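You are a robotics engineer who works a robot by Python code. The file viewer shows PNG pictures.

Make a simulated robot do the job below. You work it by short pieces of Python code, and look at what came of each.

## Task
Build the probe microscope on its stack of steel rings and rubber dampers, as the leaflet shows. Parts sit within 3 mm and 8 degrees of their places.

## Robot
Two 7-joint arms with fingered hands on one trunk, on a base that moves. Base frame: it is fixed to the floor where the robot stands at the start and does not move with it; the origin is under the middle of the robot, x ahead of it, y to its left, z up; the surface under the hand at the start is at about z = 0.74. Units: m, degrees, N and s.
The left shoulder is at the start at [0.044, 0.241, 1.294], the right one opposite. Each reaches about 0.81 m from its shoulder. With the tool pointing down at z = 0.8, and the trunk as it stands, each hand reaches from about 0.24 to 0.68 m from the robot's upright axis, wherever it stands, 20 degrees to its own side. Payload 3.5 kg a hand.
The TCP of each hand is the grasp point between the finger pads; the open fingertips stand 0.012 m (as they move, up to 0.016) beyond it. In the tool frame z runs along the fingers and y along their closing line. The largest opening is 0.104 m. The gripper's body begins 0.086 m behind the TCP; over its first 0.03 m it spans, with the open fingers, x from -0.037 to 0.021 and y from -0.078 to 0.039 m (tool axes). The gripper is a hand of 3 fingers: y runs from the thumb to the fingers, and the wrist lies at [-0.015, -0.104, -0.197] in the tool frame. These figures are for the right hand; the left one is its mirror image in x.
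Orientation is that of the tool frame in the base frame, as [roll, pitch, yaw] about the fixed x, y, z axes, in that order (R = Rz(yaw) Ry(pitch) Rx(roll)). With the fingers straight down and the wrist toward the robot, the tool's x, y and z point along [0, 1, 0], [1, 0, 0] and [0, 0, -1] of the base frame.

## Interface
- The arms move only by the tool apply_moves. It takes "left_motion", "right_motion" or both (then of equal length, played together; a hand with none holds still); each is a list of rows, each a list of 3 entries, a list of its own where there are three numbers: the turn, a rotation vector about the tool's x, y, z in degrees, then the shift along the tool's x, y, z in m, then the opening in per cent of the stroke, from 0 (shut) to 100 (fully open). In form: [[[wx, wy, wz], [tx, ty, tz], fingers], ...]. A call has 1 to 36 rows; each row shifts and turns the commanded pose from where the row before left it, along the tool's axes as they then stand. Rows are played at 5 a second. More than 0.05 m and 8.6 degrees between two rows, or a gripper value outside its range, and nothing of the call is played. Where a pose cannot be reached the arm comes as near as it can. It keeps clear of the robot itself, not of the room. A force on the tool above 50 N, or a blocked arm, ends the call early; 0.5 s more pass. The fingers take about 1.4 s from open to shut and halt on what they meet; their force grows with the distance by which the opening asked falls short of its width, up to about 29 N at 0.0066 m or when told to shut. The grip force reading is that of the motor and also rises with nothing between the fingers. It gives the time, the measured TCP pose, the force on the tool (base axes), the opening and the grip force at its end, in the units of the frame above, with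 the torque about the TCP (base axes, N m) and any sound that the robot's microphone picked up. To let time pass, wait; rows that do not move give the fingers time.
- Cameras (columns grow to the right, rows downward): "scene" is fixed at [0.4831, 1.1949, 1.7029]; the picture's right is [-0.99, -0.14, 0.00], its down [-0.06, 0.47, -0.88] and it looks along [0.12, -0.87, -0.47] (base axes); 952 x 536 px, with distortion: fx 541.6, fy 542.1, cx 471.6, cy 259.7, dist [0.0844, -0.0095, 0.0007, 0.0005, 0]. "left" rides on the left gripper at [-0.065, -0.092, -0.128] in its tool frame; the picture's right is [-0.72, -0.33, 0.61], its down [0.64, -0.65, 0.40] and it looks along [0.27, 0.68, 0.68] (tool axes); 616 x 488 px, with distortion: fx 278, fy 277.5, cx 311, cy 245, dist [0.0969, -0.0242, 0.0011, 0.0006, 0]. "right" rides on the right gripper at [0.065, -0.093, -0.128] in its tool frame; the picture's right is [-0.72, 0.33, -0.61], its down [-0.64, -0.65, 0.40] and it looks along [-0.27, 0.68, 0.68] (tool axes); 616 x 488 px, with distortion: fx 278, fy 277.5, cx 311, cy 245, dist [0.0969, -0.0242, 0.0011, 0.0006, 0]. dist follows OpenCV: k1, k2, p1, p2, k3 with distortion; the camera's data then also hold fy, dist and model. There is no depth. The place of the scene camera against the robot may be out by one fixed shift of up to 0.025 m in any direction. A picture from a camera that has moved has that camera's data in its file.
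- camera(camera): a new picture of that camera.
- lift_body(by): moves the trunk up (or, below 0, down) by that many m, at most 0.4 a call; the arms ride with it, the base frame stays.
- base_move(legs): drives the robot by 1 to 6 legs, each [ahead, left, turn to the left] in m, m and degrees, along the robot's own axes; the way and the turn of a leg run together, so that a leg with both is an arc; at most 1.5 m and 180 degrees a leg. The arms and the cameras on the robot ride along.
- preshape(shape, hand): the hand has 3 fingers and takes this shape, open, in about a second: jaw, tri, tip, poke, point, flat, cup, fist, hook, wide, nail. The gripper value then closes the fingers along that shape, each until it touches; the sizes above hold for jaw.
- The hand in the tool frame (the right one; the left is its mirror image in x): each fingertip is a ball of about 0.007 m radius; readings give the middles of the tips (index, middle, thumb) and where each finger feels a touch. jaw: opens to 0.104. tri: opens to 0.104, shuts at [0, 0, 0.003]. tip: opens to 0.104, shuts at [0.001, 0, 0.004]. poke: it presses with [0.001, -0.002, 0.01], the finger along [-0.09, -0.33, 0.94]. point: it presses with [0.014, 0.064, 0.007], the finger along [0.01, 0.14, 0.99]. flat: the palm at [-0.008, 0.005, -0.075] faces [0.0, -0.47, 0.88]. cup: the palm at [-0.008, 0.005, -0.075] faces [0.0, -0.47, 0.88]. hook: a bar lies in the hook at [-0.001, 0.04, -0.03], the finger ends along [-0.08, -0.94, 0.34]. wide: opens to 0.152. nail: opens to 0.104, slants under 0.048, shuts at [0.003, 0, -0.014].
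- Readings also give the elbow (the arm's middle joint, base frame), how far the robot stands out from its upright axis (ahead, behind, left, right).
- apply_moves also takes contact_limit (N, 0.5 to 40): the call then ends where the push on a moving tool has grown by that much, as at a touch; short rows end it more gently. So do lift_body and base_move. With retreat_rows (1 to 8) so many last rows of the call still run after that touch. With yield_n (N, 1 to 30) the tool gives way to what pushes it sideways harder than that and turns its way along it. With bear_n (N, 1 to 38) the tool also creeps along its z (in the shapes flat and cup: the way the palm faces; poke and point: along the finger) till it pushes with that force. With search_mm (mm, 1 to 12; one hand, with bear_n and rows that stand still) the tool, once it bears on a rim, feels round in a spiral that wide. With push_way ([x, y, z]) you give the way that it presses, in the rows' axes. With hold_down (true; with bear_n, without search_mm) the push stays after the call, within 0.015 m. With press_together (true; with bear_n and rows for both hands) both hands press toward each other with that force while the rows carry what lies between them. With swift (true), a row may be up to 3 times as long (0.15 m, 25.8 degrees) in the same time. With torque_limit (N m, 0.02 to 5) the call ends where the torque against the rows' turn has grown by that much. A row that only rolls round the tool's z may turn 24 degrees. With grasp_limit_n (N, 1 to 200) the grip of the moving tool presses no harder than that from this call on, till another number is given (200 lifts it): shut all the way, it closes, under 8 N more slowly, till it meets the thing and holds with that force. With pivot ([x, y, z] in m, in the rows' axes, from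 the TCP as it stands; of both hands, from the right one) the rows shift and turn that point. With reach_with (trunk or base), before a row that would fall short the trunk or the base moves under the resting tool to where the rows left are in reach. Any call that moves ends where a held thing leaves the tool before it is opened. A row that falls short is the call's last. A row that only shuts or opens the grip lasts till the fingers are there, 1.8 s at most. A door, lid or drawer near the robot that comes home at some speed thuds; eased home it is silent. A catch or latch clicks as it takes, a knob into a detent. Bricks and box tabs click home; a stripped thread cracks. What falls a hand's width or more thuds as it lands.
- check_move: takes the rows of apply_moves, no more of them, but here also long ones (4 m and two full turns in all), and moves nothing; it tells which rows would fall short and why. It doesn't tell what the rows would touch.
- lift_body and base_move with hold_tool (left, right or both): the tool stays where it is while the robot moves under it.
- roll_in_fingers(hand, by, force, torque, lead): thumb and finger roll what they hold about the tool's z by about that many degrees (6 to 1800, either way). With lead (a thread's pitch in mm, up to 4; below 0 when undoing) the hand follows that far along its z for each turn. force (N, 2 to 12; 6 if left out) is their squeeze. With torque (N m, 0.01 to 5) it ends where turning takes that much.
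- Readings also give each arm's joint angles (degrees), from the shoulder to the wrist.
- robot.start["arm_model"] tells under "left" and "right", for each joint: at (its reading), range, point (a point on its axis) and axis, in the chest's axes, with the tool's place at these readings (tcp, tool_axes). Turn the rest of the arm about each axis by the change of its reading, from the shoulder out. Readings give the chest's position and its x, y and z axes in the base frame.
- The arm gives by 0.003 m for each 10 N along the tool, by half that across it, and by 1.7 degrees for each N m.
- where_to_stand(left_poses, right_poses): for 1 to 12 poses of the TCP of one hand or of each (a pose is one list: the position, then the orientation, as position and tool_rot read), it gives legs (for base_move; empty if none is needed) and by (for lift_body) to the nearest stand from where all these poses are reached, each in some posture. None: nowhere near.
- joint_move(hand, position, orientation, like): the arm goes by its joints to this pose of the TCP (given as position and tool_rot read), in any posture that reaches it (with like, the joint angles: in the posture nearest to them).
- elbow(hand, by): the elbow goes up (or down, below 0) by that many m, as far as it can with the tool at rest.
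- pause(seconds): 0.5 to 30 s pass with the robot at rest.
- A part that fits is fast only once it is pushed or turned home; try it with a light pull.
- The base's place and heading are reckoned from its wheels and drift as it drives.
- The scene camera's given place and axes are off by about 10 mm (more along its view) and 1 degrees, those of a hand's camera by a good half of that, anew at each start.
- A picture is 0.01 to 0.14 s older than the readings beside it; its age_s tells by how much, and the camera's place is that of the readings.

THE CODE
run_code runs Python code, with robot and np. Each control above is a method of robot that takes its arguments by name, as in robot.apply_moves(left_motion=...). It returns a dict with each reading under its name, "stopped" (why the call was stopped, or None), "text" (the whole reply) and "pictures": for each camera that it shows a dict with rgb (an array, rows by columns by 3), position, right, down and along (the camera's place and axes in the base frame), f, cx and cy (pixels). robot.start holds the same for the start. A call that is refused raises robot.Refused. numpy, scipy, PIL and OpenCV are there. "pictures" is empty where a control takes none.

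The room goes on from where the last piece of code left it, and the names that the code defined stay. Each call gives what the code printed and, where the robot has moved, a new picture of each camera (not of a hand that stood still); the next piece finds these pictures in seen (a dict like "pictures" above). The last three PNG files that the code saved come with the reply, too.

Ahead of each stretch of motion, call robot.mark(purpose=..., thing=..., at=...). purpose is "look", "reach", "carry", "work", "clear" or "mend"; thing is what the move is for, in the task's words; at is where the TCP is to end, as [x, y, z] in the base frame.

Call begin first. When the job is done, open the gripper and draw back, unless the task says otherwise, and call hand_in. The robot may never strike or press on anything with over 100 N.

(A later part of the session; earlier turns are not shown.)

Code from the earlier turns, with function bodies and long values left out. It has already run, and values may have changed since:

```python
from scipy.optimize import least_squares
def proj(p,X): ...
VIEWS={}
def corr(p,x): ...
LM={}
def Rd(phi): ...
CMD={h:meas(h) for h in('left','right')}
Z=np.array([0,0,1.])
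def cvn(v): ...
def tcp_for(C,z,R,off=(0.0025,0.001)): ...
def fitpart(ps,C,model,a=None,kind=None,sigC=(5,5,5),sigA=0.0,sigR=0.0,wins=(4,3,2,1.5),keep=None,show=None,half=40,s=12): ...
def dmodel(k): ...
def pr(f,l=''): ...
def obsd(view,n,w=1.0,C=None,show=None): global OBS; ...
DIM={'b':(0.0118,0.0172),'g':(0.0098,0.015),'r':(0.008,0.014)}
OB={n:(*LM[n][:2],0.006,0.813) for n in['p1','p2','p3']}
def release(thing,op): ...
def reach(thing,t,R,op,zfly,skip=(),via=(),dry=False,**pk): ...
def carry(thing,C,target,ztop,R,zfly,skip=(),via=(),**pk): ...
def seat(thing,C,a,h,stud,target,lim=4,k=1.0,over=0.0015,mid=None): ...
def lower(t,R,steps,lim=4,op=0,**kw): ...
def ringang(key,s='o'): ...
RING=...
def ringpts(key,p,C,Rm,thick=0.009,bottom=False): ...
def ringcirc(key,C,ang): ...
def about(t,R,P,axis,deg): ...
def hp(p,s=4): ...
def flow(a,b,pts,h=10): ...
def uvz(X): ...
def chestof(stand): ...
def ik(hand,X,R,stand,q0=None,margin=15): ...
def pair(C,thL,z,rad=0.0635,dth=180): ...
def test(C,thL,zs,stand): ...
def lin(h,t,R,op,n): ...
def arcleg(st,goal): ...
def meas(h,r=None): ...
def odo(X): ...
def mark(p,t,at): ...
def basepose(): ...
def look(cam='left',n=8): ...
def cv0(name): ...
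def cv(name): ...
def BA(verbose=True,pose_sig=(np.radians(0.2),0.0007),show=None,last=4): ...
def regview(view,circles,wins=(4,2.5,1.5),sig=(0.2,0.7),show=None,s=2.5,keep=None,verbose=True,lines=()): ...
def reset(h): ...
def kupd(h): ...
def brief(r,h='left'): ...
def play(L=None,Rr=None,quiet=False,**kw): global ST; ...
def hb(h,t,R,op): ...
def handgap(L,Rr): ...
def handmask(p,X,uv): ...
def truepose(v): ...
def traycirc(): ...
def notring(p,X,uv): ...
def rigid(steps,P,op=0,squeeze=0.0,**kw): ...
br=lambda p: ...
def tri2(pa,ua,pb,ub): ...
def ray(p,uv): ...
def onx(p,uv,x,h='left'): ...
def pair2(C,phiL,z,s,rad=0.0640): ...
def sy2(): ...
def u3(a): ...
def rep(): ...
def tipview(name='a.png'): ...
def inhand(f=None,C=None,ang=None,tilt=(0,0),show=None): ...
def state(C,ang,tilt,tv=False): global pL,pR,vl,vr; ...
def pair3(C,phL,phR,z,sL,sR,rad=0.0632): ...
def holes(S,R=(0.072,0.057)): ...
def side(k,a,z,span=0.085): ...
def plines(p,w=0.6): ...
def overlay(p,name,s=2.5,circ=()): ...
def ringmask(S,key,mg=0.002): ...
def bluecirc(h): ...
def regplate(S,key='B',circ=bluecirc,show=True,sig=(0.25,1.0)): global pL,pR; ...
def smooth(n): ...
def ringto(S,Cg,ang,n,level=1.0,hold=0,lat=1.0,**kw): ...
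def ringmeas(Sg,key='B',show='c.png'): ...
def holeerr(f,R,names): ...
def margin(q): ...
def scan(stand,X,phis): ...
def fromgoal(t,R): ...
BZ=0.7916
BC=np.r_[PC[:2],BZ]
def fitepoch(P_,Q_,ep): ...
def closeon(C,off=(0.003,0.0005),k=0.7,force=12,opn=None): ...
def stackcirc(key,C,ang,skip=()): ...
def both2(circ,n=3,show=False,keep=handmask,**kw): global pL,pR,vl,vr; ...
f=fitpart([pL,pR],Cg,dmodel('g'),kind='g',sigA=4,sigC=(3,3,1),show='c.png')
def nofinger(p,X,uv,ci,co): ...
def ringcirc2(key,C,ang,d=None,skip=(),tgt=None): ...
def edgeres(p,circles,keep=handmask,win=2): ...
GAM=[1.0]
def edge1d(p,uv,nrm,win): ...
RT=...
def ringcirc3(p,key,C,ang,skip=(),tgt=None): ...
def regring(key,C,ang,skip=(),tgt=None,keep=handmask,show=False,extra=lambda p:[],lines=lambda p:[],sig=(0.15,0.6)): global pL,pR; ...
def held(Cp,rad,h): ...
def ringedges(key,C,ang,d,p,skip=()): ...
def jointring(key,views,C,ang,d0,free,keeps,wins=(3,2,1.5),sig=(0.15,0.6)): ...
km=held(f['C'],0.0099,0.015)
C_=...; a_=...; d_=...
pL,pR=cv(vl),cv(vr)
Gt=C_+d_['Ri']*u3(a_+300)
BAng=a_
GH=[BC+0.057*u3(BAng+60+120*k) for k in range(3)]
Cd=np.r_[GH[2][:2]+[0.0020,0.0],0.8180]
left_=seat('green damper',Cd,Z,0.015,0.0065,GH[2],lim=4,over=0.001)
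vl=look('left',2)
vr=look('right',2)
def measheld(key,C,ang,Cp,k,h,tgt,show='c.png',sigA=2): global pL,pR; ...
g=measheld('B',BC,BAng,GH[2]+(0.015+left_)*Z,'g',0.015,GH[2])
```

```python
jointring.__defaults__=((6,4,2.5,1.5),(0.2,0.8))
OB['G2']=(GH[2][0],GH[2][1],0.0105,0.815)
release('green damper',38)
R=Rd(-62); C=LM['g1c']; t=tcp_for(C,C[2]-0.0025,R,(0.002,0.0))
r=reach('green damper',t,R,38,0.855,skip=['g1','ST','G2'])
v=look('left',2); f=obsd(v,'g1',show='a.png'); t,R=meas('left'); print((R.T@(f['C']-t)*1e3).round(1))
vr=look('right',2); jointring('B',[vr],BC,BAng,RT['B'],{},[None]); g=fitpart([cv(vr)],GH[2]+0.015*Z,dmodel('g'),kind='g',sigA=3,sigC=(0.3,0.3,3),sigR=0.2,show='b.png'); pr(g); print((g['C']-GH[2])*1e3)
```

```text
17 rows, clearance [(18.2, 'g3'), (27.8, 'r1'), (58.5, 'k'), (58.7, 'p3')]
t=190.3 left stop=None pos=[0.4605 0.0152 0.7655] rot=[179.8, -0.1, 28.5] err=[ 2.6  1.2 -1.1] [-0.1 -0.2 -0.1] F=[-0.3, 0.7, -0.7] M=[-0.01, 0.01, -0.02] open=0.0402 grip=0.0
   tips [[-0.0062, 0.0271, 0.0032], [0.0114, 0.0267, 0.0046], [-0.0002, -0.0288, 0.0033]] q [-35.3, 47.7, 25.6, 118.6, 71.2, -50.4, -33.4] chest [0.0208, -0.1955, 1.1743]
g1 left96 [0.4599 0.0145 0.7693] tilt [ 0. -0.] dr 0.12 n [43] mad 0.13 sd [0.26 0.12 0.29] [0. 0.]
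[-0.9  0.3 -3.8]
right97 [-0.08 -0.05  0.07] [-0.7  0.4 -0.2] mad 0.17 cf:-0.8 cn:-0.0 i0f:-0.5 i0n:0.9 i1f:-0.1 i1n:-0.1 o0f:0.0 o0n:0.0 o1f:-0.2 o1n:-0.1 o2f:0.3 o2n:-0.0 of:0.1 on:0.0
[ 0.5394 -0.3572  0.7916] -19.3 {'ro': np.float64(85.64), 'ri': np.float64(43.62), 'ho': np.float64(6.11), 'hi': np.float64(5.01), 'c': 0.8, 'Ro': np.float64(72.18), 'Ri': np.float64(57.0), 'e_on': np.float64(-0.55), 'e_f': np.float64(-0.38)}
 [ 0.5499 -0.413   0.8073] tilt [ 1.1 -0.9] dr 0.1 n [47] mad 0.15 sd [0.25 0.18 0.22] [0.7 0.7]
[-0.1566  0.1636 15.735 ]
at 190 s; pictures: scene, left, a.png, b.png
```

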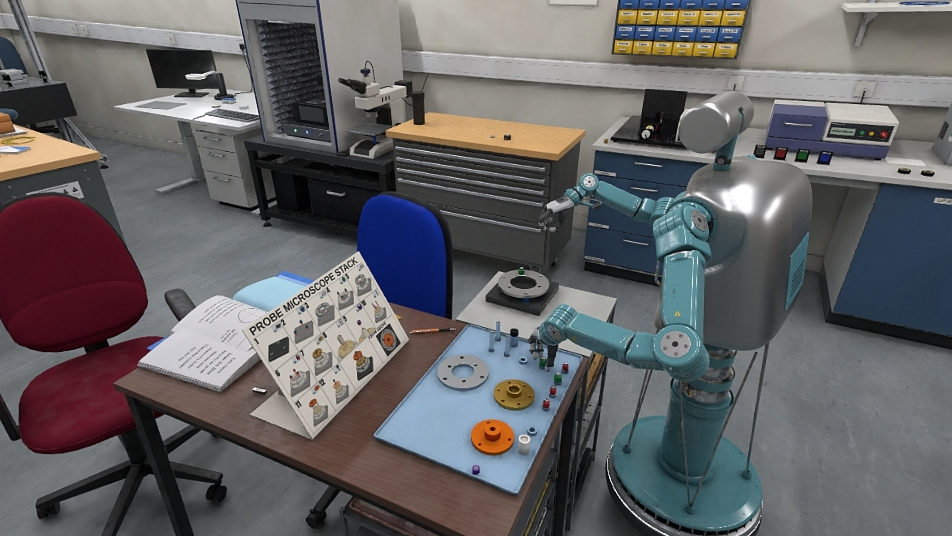

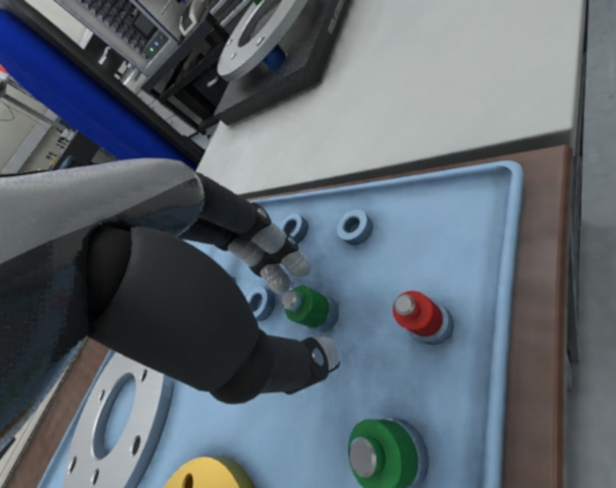

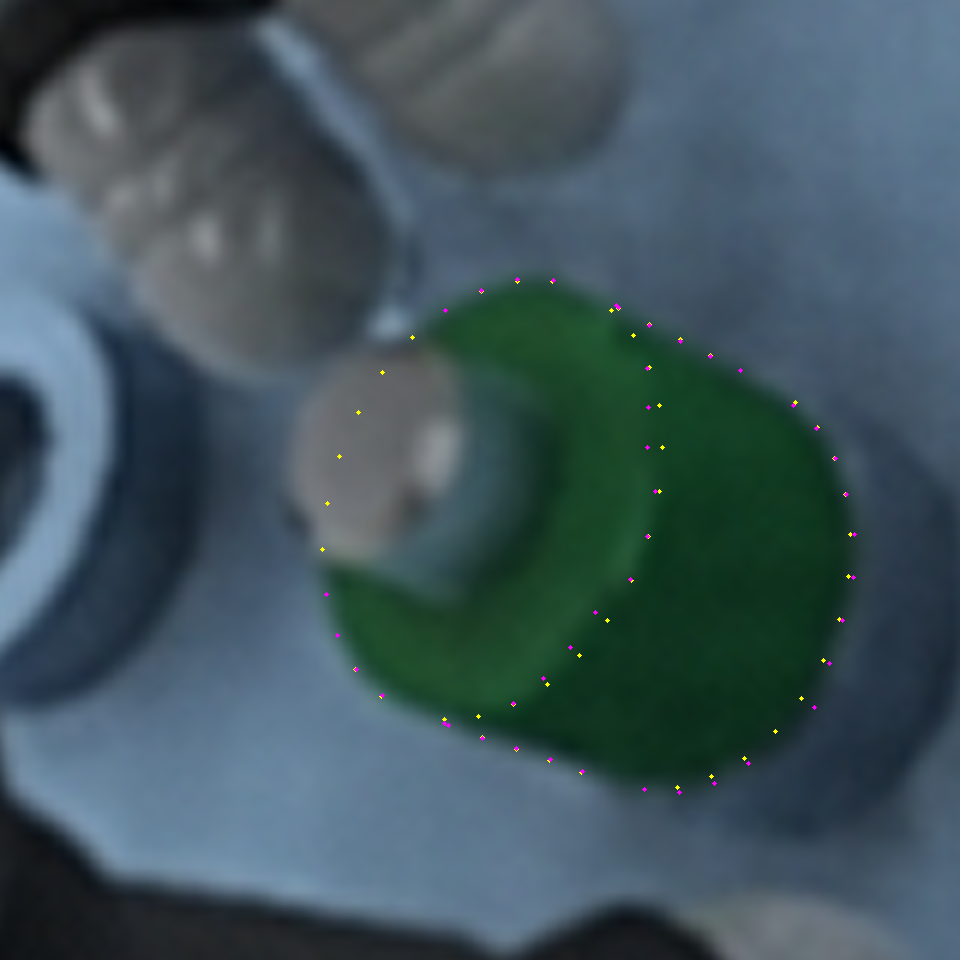

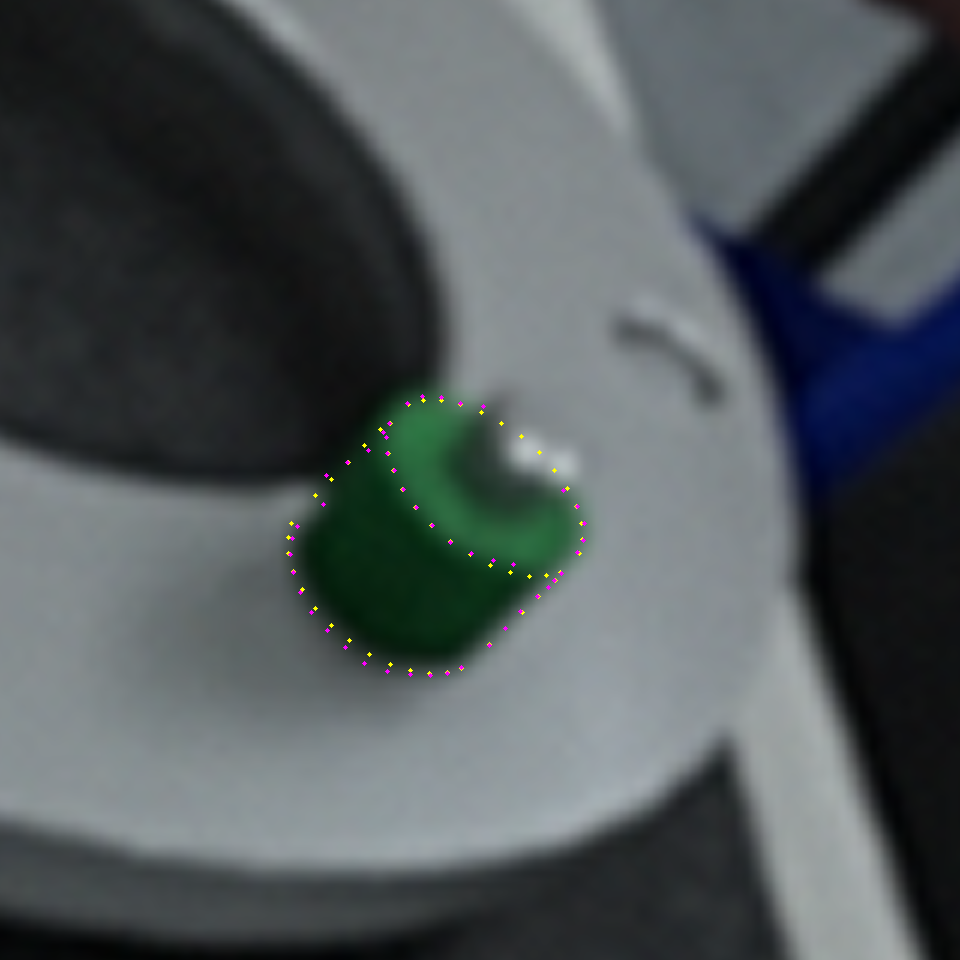

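```python
r=closeon(f['C'],k=0.8); OB.pop('g1')
t,R=meas('left'); Cn=t+R@[0.003,0.0,-0.003]
Cg=carry('green damper',Cn,GH[0],BZ+0.015+0.012,Rd(-62),0.86,skip=['ST'])
vl=look('left',3); vr=look('right',3)
def others(m,obs):
    def k(p,X,uv):
        ok=m(p,X,uv)
        for C,rad,h in obs:
            d=X-p['position']; L_=np.linalg.norm(d,axis=1); d/=L_[:,None]
            for z in np.linspace(0,h,6):
                c=C+z*Z; s=(c[2]-p['position'][2])/d[:,2]; ok&=~((np.linalg.norm(p['position']+d*s[:,None]-c,axis=1)<rad+0.0015)&(s<L_+0.002))
        return ok
    return k
PLACED=[(GH[2],0.01,0.021)]
def measheld(key,C,ang,Cp,k,h,tgt,show='c.png',sigA=2,stud=0.005):
    global pL,pR
    km=others(held(Cp,DIM[k][0],h),PLACED); jointring(key,[vl,vr],C,ang,RT[key],{},[km,km]); pL,pR=cv(vl),cv(vr)
    g=fitpart([pL,pR],Cp,dmodel(k),kind=k,sigA=sigA,sigC=(3,3,1.5),keep=nofinger,sigR=0.15,show=show); pr(g); print('  top',(g['C']-tgt)*1e3,'tip',(g['C']-g['a']*(h+stud)-tgt)*1e3); return g
g=measheld('B',BC,BAng,Cg,'g',0.015,GH[0])
```

```text
t=191.9 left stop=None pos=[0.457  0.012  0.7668] rot=[179.7, -0.2, 28.5] err=[ 0.9 -0.9  0.6] [-0.1 -0.3 -0. ] F=[-0.1, -0.9, -0.5] M=[-0.03, -0.02, 0.0] open=0.0132 grip=8.7
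   tips [[-0.0055, 0.0104, 0.004], [0.0107, 0.0122, 0.003], [-0.0004, -0.0163, 0.0026]] q [-35.6, 47.4, 25.6, 119.3, 70.6, -50.4, -33.0] chest [0.0209, -0.1956, 1.1743]
   > left_touch: [[-0.0039, 0.0061, 0.005], [0.008, 0.0075, 0.003], [0.001, -0.01, 0.0028]]
15 rows, clearance [(30.9, 'r1'), (34.3, 'g3'), (60.4, 'k'), (61.3, 'G2')]
t=195.4 left stop=None pos=[ 0.5801 -0.3195  0.8135] rot=[179.8, -0.1, 28.5] err=[ 0.8  1.1 -1.6] [-0.1 -0.2 -0.1] F=[-0.5, 0.4, 0.9] M=[-0.01, 0.05, 0.03] open=0.0109 grip=11.5
   tips [[-0.0059, 0.0098, 0.0038], [0.012, 0.0118, 0.0028], [0.0002, -0.0145, 0.0036]] q [46.2, 27.1, -35.6, 86.0, 42.3, -66.3, -1.2] chest [0.0207, -0.1954, 1.1748]
   > left_touch: [[-0.0029, 0.0055, 0.0038], [0.0087, 0.0079, 0.0026], [0.0014, -0.0096, 0.0022]]
left98 [ 0.04 -0.23  0.12] [-0.6 -0.8  2. ] mad 0.35 cf:0.2 cn:-0.0 i0n:0.2 i1f:0.3 i1n:0.2 o0n:0.3 o1f:0.4 o1n:0.2 o2f:0.0 o2n:-0.2 of:0.1 on:-0.2
right99 [-0.04 -0.03  0.04] [-0.6  0.3 -0.2] mad 0.18 cf:-0.8 cn:-0.0 i0f:0.8 i0n:0.2 i1f:-0.4 i1n:-0.1 o0f:-0.1 o0n:-0.0 o1f:0.4 o1n:0.1 o2f:-0.1 o2n:-0.1 of:0.0 on:0.1
[ 0.5394 -0.3572  0.7916] -19.3 {'ro': np.float64(85.64), 'ri': np.float64(43.62), 'ho': np.float64(6.11), 'hi': np.float64(5.01), 'c': 0.8, 'Ro': np.float64(72.18), 'Ri': np.float64(57.0), 'e_on': np.float64(-0.55), 'e_f': np.float64(-0.38)}
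 [ 0.5854 -0.3185  0.8151] tilt [ 0.2 -2.6] dr 0.07 n [10, 17] mad 0.11 sd [0.25 0.16 0.2 ] [0.5 0.9]
  top [ 2.7434  1.437  23.5487] tip [2.6633 2.3408 3.5693]
at 195 s; pictures: scene, left, c.png
```

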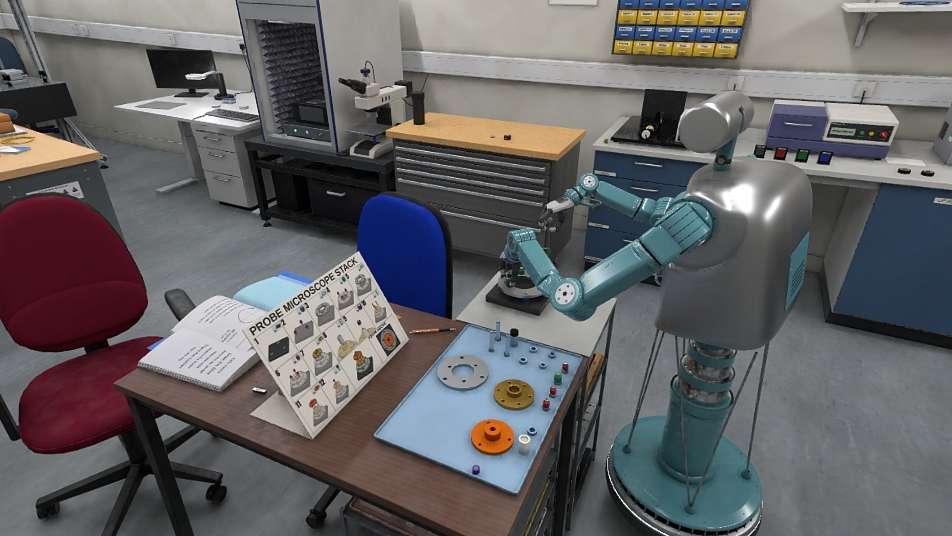

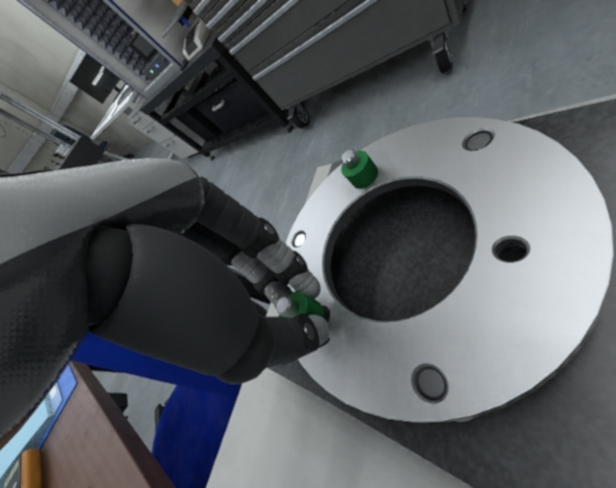

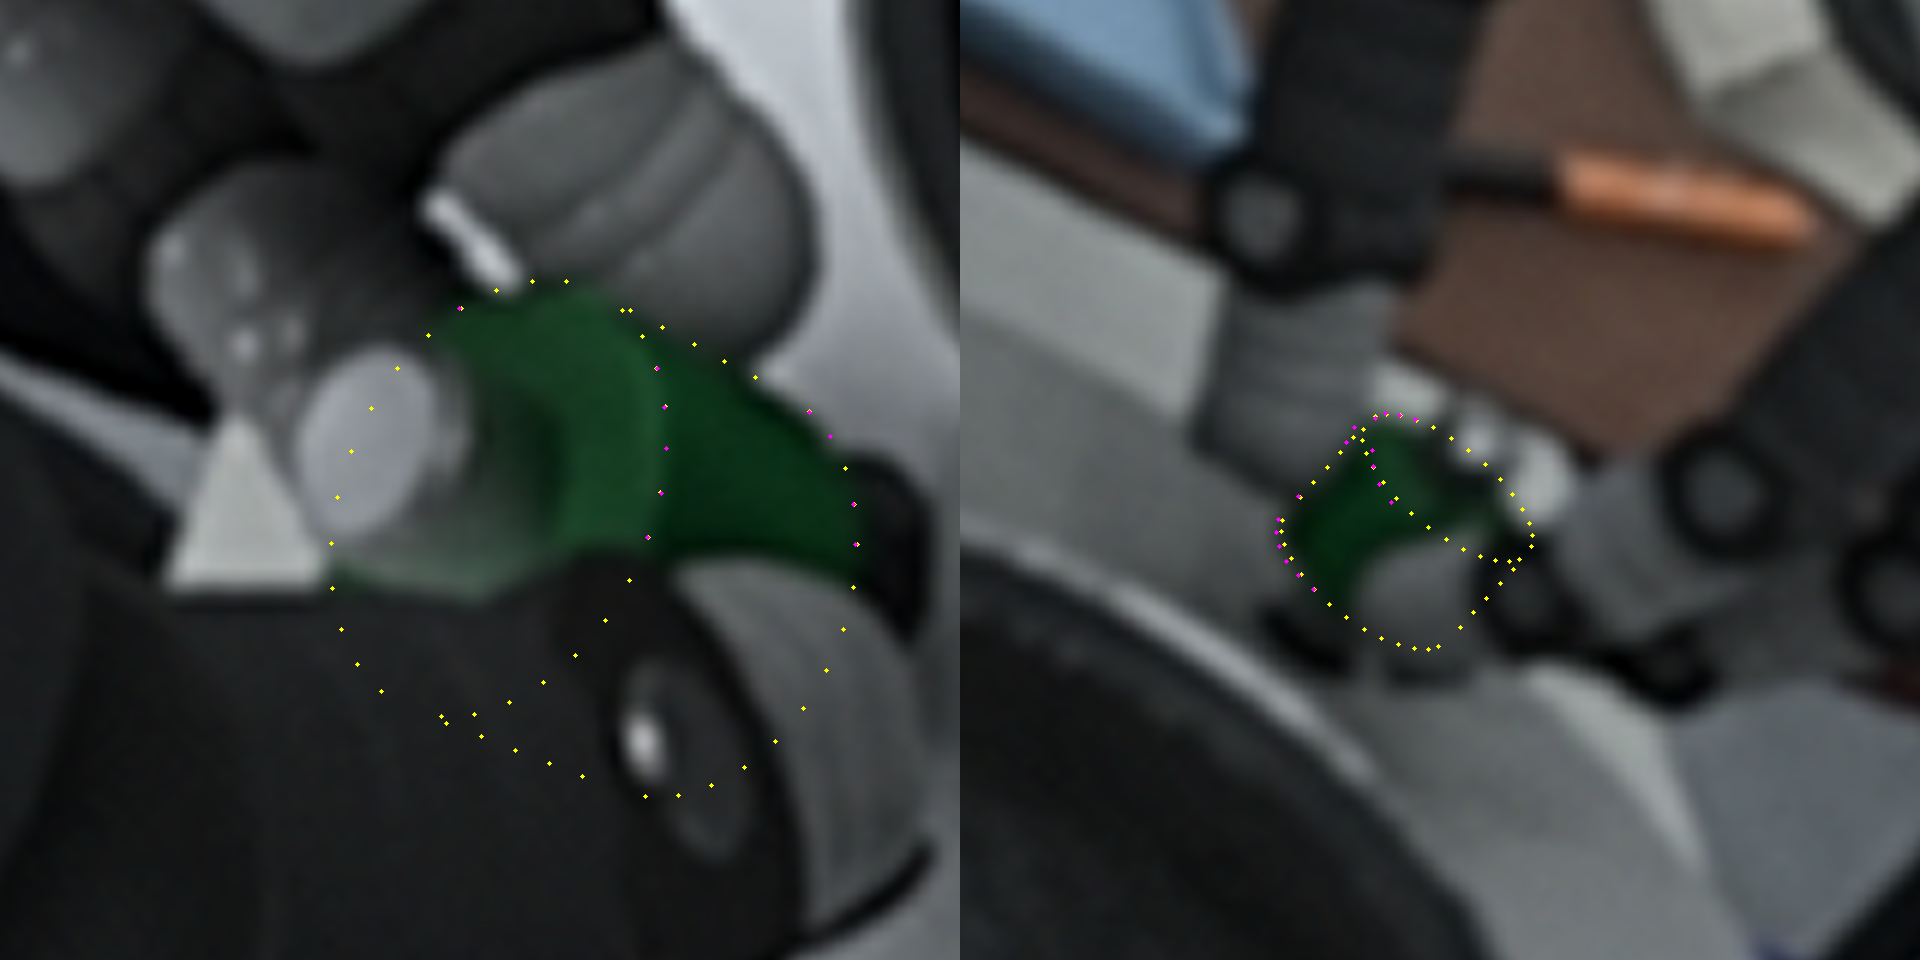

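```python
def seat2(thing,off,d,stud=0.0065,lim=4,over=0.001,Q=None,P=None):
    """off: xy error of the part's tip; d: way down to the seat"""
    t,R=meas('left'); t1,R1=t.copy(),R
    if Q is not None: t1=P+Q@(t-P); R1=Q@R
    t1=t1-np.r_[off[:2],0]; gap=d-stud
    steps=[max(0,gap*0.2),max(0,gap*0.55)]+list(np.linspace(gap+0.0003,d+over,max(3,int(np.ceil((d+over-gap)/0.003))+1)))
    mark('carry',thing,t1-d*Z); r=lower(t1,R1,steps,lim); went=t1[2]-meas('left')[0][2]; print('expected',round(d*1e3,1),'went down',round(went*1e3,1)); return d-went
left_=seat2('green damper',np.array([0.0026,0.0022]),0.0085)
vl=look('left',2); vr=look('right',2)
g=measheld('B',BC,BAng,GH[0]+(0.015+left_)*Z,'g',0.015,GH[0])
```

```text
t=197.1 left stop=stopped in row 6 (left hand): the force on the tool changed by as much as was asked; the commanded pose now lies on the row's line, as far along as the tool got pos=[ 0.5774 -0.3238  0.8108] rot=[179.8, -0.2, 28.5] err=[ 0.4 -1.2  5.6] [-0.1 -0.3 -0.1] F=[1.2, 0.5, 0.0] M=[-0.02, -0.02, -0.02] open=0.0108 grip=11.8
   tips [[-0.0059, 0.0098, 0.0038], [0.012, 0.0118, 0.0028], [0.0002, -0.0145, 0.0036]] q [45.9, 26.8, -35.9, 86.2, 41.7, -66.1, -0.7] chest [0.0207, -0.1954, 1.1748]
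   > left_touch: [[-0.0039, 0.0053, 0.0043], [0.0095, 0.0075, 0.0032], [0.0002, -0.0099, 0.0029]]
expected 8.5 went down 2.7
left100 [ 0.07 -0.16  0.15] [-0.7 -0.3  0.5] mad 0.35 cf:0.2 cn:-0.0 i1f:0.3 i1n:0.2 o0f:1.1 o0n:0.3 o1f:0.3 o1n:0.2 o2f:0.0 o2n:-0.3 of:0.0 on:-0.0
right101 [-0.03 -0.02  0.04] [-0.7  0.2 -0.1] mad 0.15 cf:-0.5 cn:0.0 i0f:1.4 i0n:0.4 i1f:-0.5 i1n:-0.2 o0f:-0.1 o0n:0.1 o1f:0.5 o1n:0.0 o2f:-0.2 o2n:-0.1 of:0.0 on:0.0
[ 0.5394 -0.3572  0.7916] -19.3 {'ro': np.float64(85.64), 'ri': np.float64(43.62), 'ho': np.float64(6.11), 'hi': np.float64(5.01), 'c': 0.8, 'Ro': np.float64(72.18), 'Ri': np.float64(57.0), 'e_on': np.float64(-0.55), 'e_f': np.float64(-0.38)}
 [ 0.5822 -0.3205  0.8121] tilt [ 0.3 -2.3] dr 0.08 n [11, 15] mad 0.17 sd [0.27 0.21 0.22] [0.6 1. ]
  top [-0.4248 -0.4986 20.5071] tip [-0.5459  0.3004  0.5235]
at 197 s; pictures: scene, left, c.png
```

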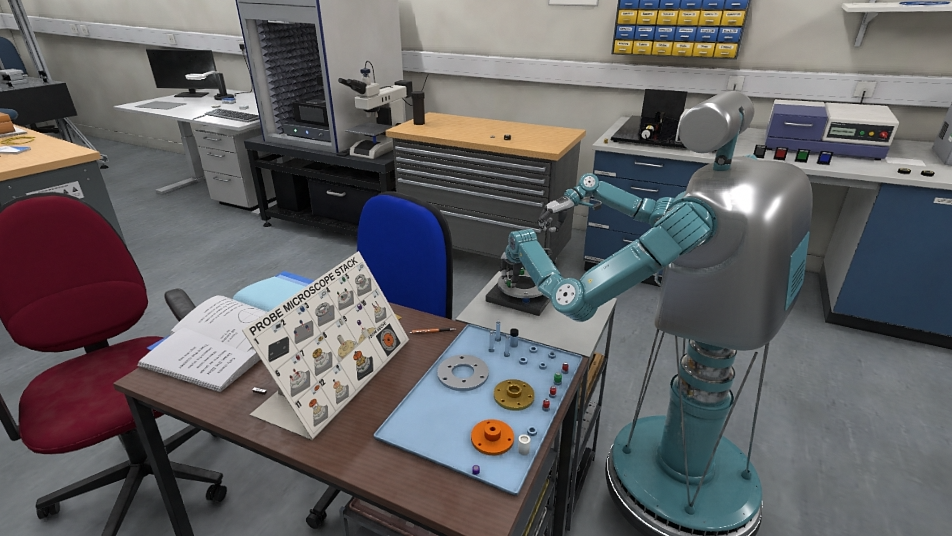

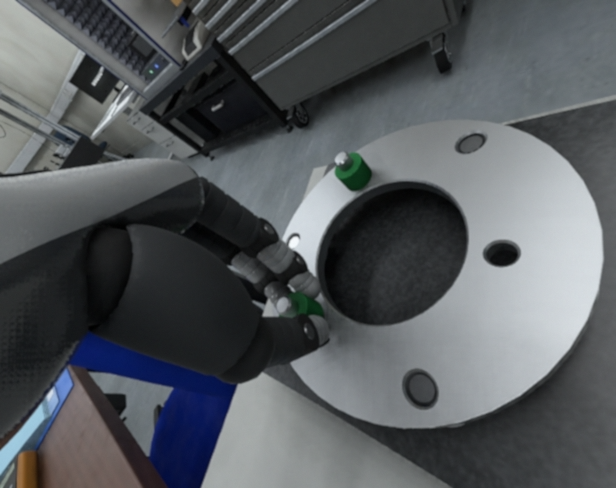

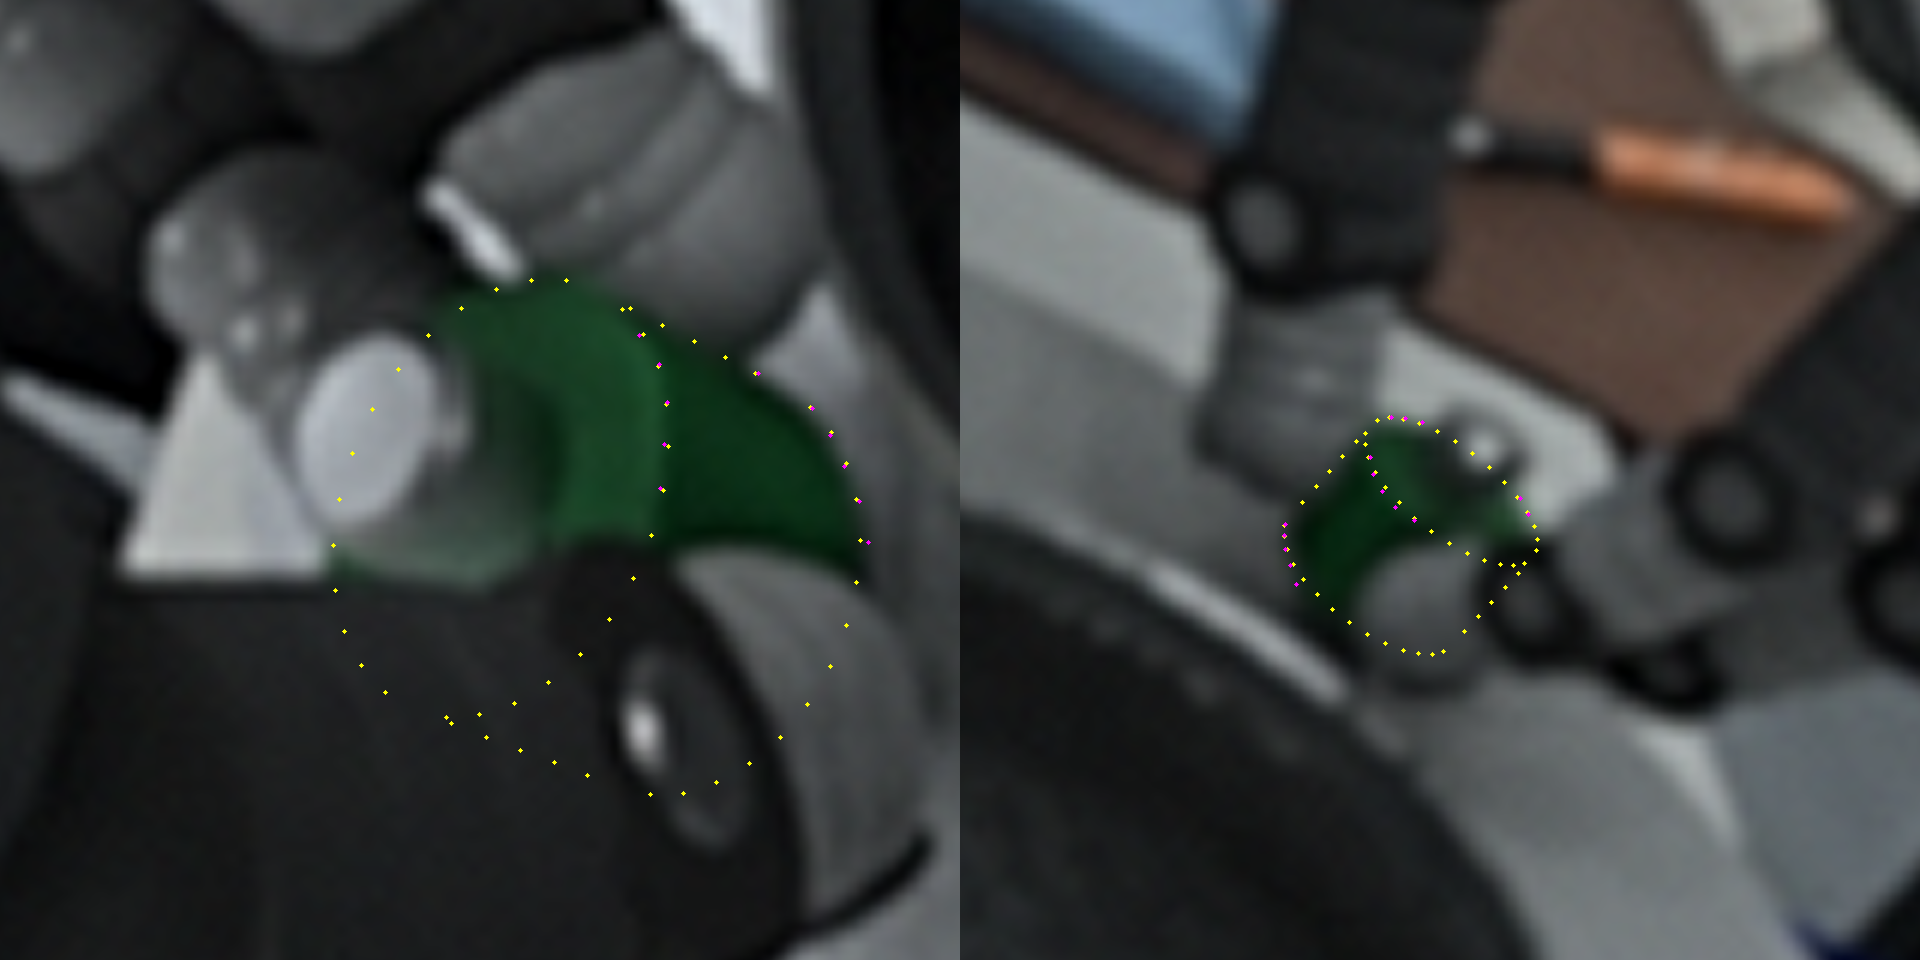

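```python
reset('left')
t,R=CMD['left']; t1=t+[0.0008,0.0001,0]
r=play([(t1+Z*d,R,0) for d in(0.0003,-0.0015,-0.0035,-0.0055,-0.0065)],contact_limit=4); went=t[2]-meas('left')[0][2]; print(went)
vl=look('left',2); vr=look('right',2)
g=measheld('B',BC,BAng,GH[0]+(0.0205-went)*Z,'g',0.015,GH[0])
```

```text
t=198.9 left stop=stopped in row 5 (left hand): the force on the tool changed by as much as was asked; the commanded pose now lies on the row's line, as far along as the tool got pos=[ 0.5773 -0.3222  0.805 ] rot=[179.7, -0.2, 28.5] err=[-0.9  1.5  0.7] [-0.1 -0.  -0. ] F=[0.5, 0.1, -0.1] M=[-0.02, 0.01, 0.04] open=0.0102 grip=12.0
   tips [[-0.0059, 0.0098, 0.0038], [0.0119, 0.0119, 0.0042], [0.0002, -0.0145, 0.0036]] q [45.5, 26.7, -35.9, 85.7, 41.7, -65.3, -1.1] chest [0.0207, -0.1954, 1.1748]
   > left_touch: [[-0.0029, 0.0067, 0.0043], [0.0088, 0.0079, 0.0042], [0.0002, -0.0097, 0.0033]]
0.005799999999999916
left102 [ 0.01 -0.15  0.04] [-1.1 -0.4  2. ] mad 0.31 cf:0.2 cn:-0.0 i1f:0.4 i1n:0.1 o0f:1.2 o0n:0.3 o1f:0.1 o1n:0.2 o2f:0.0 o2n:-0.3 of:0.1 on:-0.0
right103 [-0.   -0.03  0.02] [-0.6  0.1 -0.1] mad 0.2 cf:-0.5 cn:0.0 i1f:-0.4 i1n:-0.2 o0f:-0.2 o0n:-0.1 o1f:0.5 o1n:0.1 o2f:-0.1 o2n:-0.0 of:0.0 on:0.0
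[ 0.5394 -0.3572  0.7916] -19.3 {'ro': np.float64(85.64), 'ri': np.float64(43.62), 'ho': np.float64(6.11), 'hi': np.float64(5.01), 'c': 0.8, 'Ro': np.float64(72.18), 'Ri': np.float64(57.0), 'e_on': np.float64(-0.55), 'e_f': np.float64(-0.38)}
 [ 0.5825 -0.3202  0.8072] tilt [ 2.1 -0.4] dr 0.12 n [11, 15] mad 0.19 sd [0.28 0.18 0.24] [0.5 1. ]
  top [-0.1587 -0.2147 15.6429] tip [-0.8804 -0.0671 -4.3436]
at 199 s; pictures: scene, left, c.png
```

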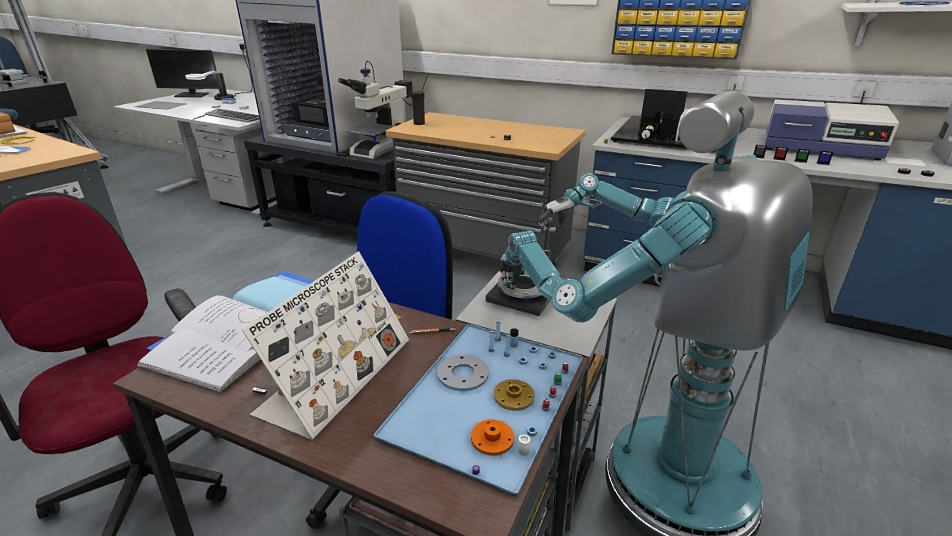

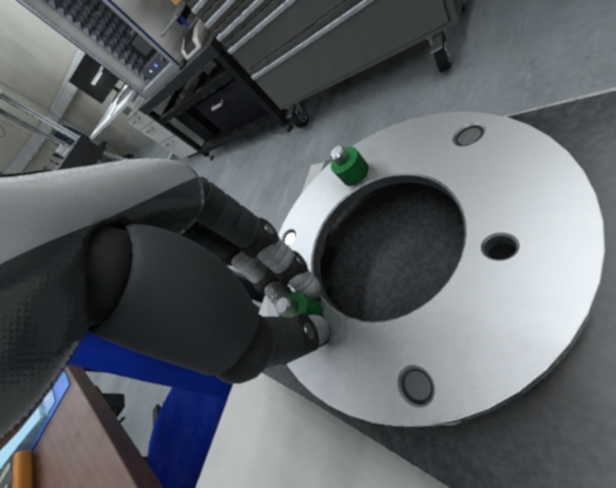

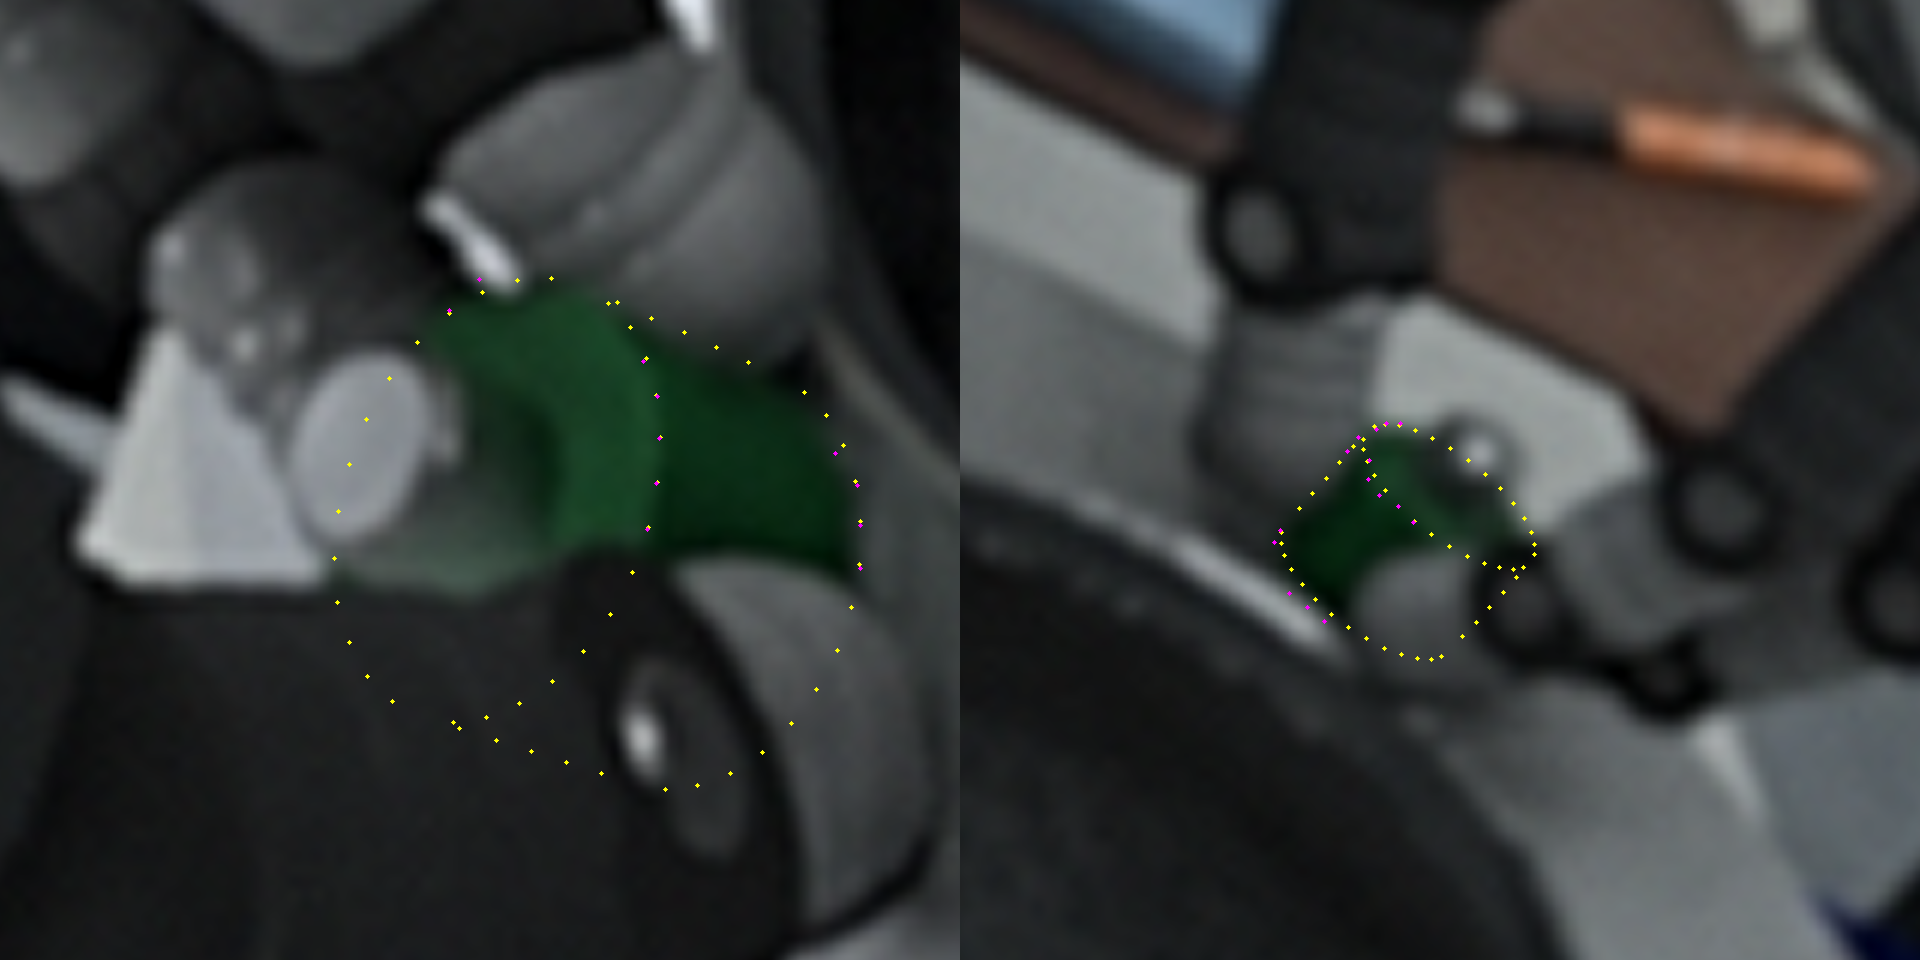

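```python
OB['G0']=(GH[0][0],GH[0][1],0.0105,0.815); PLACED.append((GH[0],0.01,0.021))
reset('left'); release('green damper',38)
R=Rd(-62); C=LM['g3c']; t=tcp_for(C,C[2]-0.0025,R,(0.003,0.0005))
r=reach('green damper',t,R,38,0.855,skip=['g3','ST','G0'])
v=look('left',2); f=obsd(v,'g3',show='a.png'); t,R=meas('left'); e=R.T@(f['C']-t); print((e*1e3).round(1))
assert np.abs(e[:2]-[0.003,0.0005]).max()<0.005 and f['mad']<0.3
r=closeon(f['C'],k=0.8); OB.pop('g3')
t,R=meas('left'); Cn=t+R@[0.0035,0.0,-0.002]
Cg=carry('green damper',Cn,GH[1],BZ+0.015+0.012,Rd(-62),0.86,skip=['ST'])
vl=look('left',3); vr=look('right',3)
g=measheld('B',BC,BAng,Cg,'g',0.015,GH[1])
```

```text
17 rows, clearance [(13.4, 'r1'), (19.5, 'r2'), (50.0, 'G2'), (60.8, 'k')]
t=204.3 left stop=None pos=[0.4158 0.0725 0.7698] rot=[-179.7, 0.0, 28.5] err=[-0.4 -0.2  3.2] [ 0.3  0.1 -0.1] F=[0.4, 0.0, 1.3] M=[-0.01, 0.0, 0.0] open=0.04 grip=0.1
   tips [[-0.0061, 0.0267, 0.0038], [0.011, 0.0272, 0.0037], [0.0002, -0.0281, 0.0033]] q [-45.4, 36.1, 39.1, 120.4, 78.7, -56.3, -48.9] chest [0.0208, -0.1955, 1.1744]
g3 left104 [0.4201 0.0724 0.7693] tilt [ 0. -0.] dr 0.11 n [42] mad 0.11 sd [0.25 0.11 0.29] [0. 0.]
[3.8 2.2 0.5]
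t=206.3 left stop=None pos=[0.4159 0.0712 0.7688] rot=[-179.6, 0.1, 28.6] err=[-1.1 -0.5 -1. ] [ 0.2  0.2 -0. ] F=[-0.2, 0.6, -0.1] M=[0.0, -0.01, -0.01] open=0.0129 grip=11.8
   tips [[-0.0063, 0.012, 0.0038], [0.011, 0.0146, 0.004], [0.0008, -0.0133, 0.0033]] q [-45.3, 36.2, 38.9, 120.5, 78.4, -56.3, -48.6] chest [0.0208, -0.1954, 1.1744]
   > left_touch: [[-0.0028, 0.0087, 0.0041], [0.0078, 0.0095, 0.0038], [0.001, -0.0082, 0.0027]]
16 rows, clearance [(16.7, 'r1'), (27.8, 'r2'), (57.3, 'G2'), (60.9, 'Y')]
t=210.0 left stop=None pos=[ 0.4836 -0.3416  0.8153] rot=[-179.9, 0.1, 28.7] err=[ 0.4 -1.9 -1.8] [0.  0.1 0.1] F=[-0.2, -0.3, 0.8] M=[-0.03, 0.0, 0.01] open=0.0107 grip=11.9
   tips [[-0.0067, 0.0107, 0.004], [0.011, 0.0146, 0.004], [0.0008, -0.0133, 0.0033]] q [37.9, 24.0, -38.1, 104.2, 30.5, -74.6, 12.4] chest [0.0224, -0.1939, 1.1753]
   > left_touch: [[-0.0029, 0.0085, 0.004], [0.0088, 0.0094, 0.0038], [0.001, -0.008, 0.0026]]
left105 [-0.24 -0.04  0.  ] [-0.9 -0.1  0.5] mad 0.22 i1n:0.2 o1n:0.3 o2f:1.2 o2n:0.6 of:0.0 on:-0.1
right106 [ 0.   -0.02 -0.02] [-0.4  0.1 -0.5] mad 0.18 cf:-0.0 cn:0.0 i1f:0.7 i1n:0.0 o0f:0.0 o0n:-0.2 o1f:0.8 o1n:-0.3 o2f:0.0 o2n:-0.0 of:-0.1 on:-0.0
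[ 0.5394 -0.3572  0.7916] -19.3 {'ro': np.float64(85.64), 'ri': np.float64(43.62), 'ho': np.float64(6.11), 'hi': np.float64(5.01), 'c': 0.8, 'Ro': np.float64(72.18), 'Ri': np.float64(57.0), 'e_on': np.float64(-0.55), 'e_f': np.float64(-0.38)}
 [ 0.4891 -0.3404  0.8156] tilt [ 0.6 -1.4] dr 0.02 n [11, 12] mad 0.09 sd [0.24 0.17 0.19] [0.5 0.9]
  top [ 3.4439 -2.0653 24.0003] tip [ 3.2292 -1.578   4.0074]
at 210 s; pictures: scene, left, a.png, c.png
```

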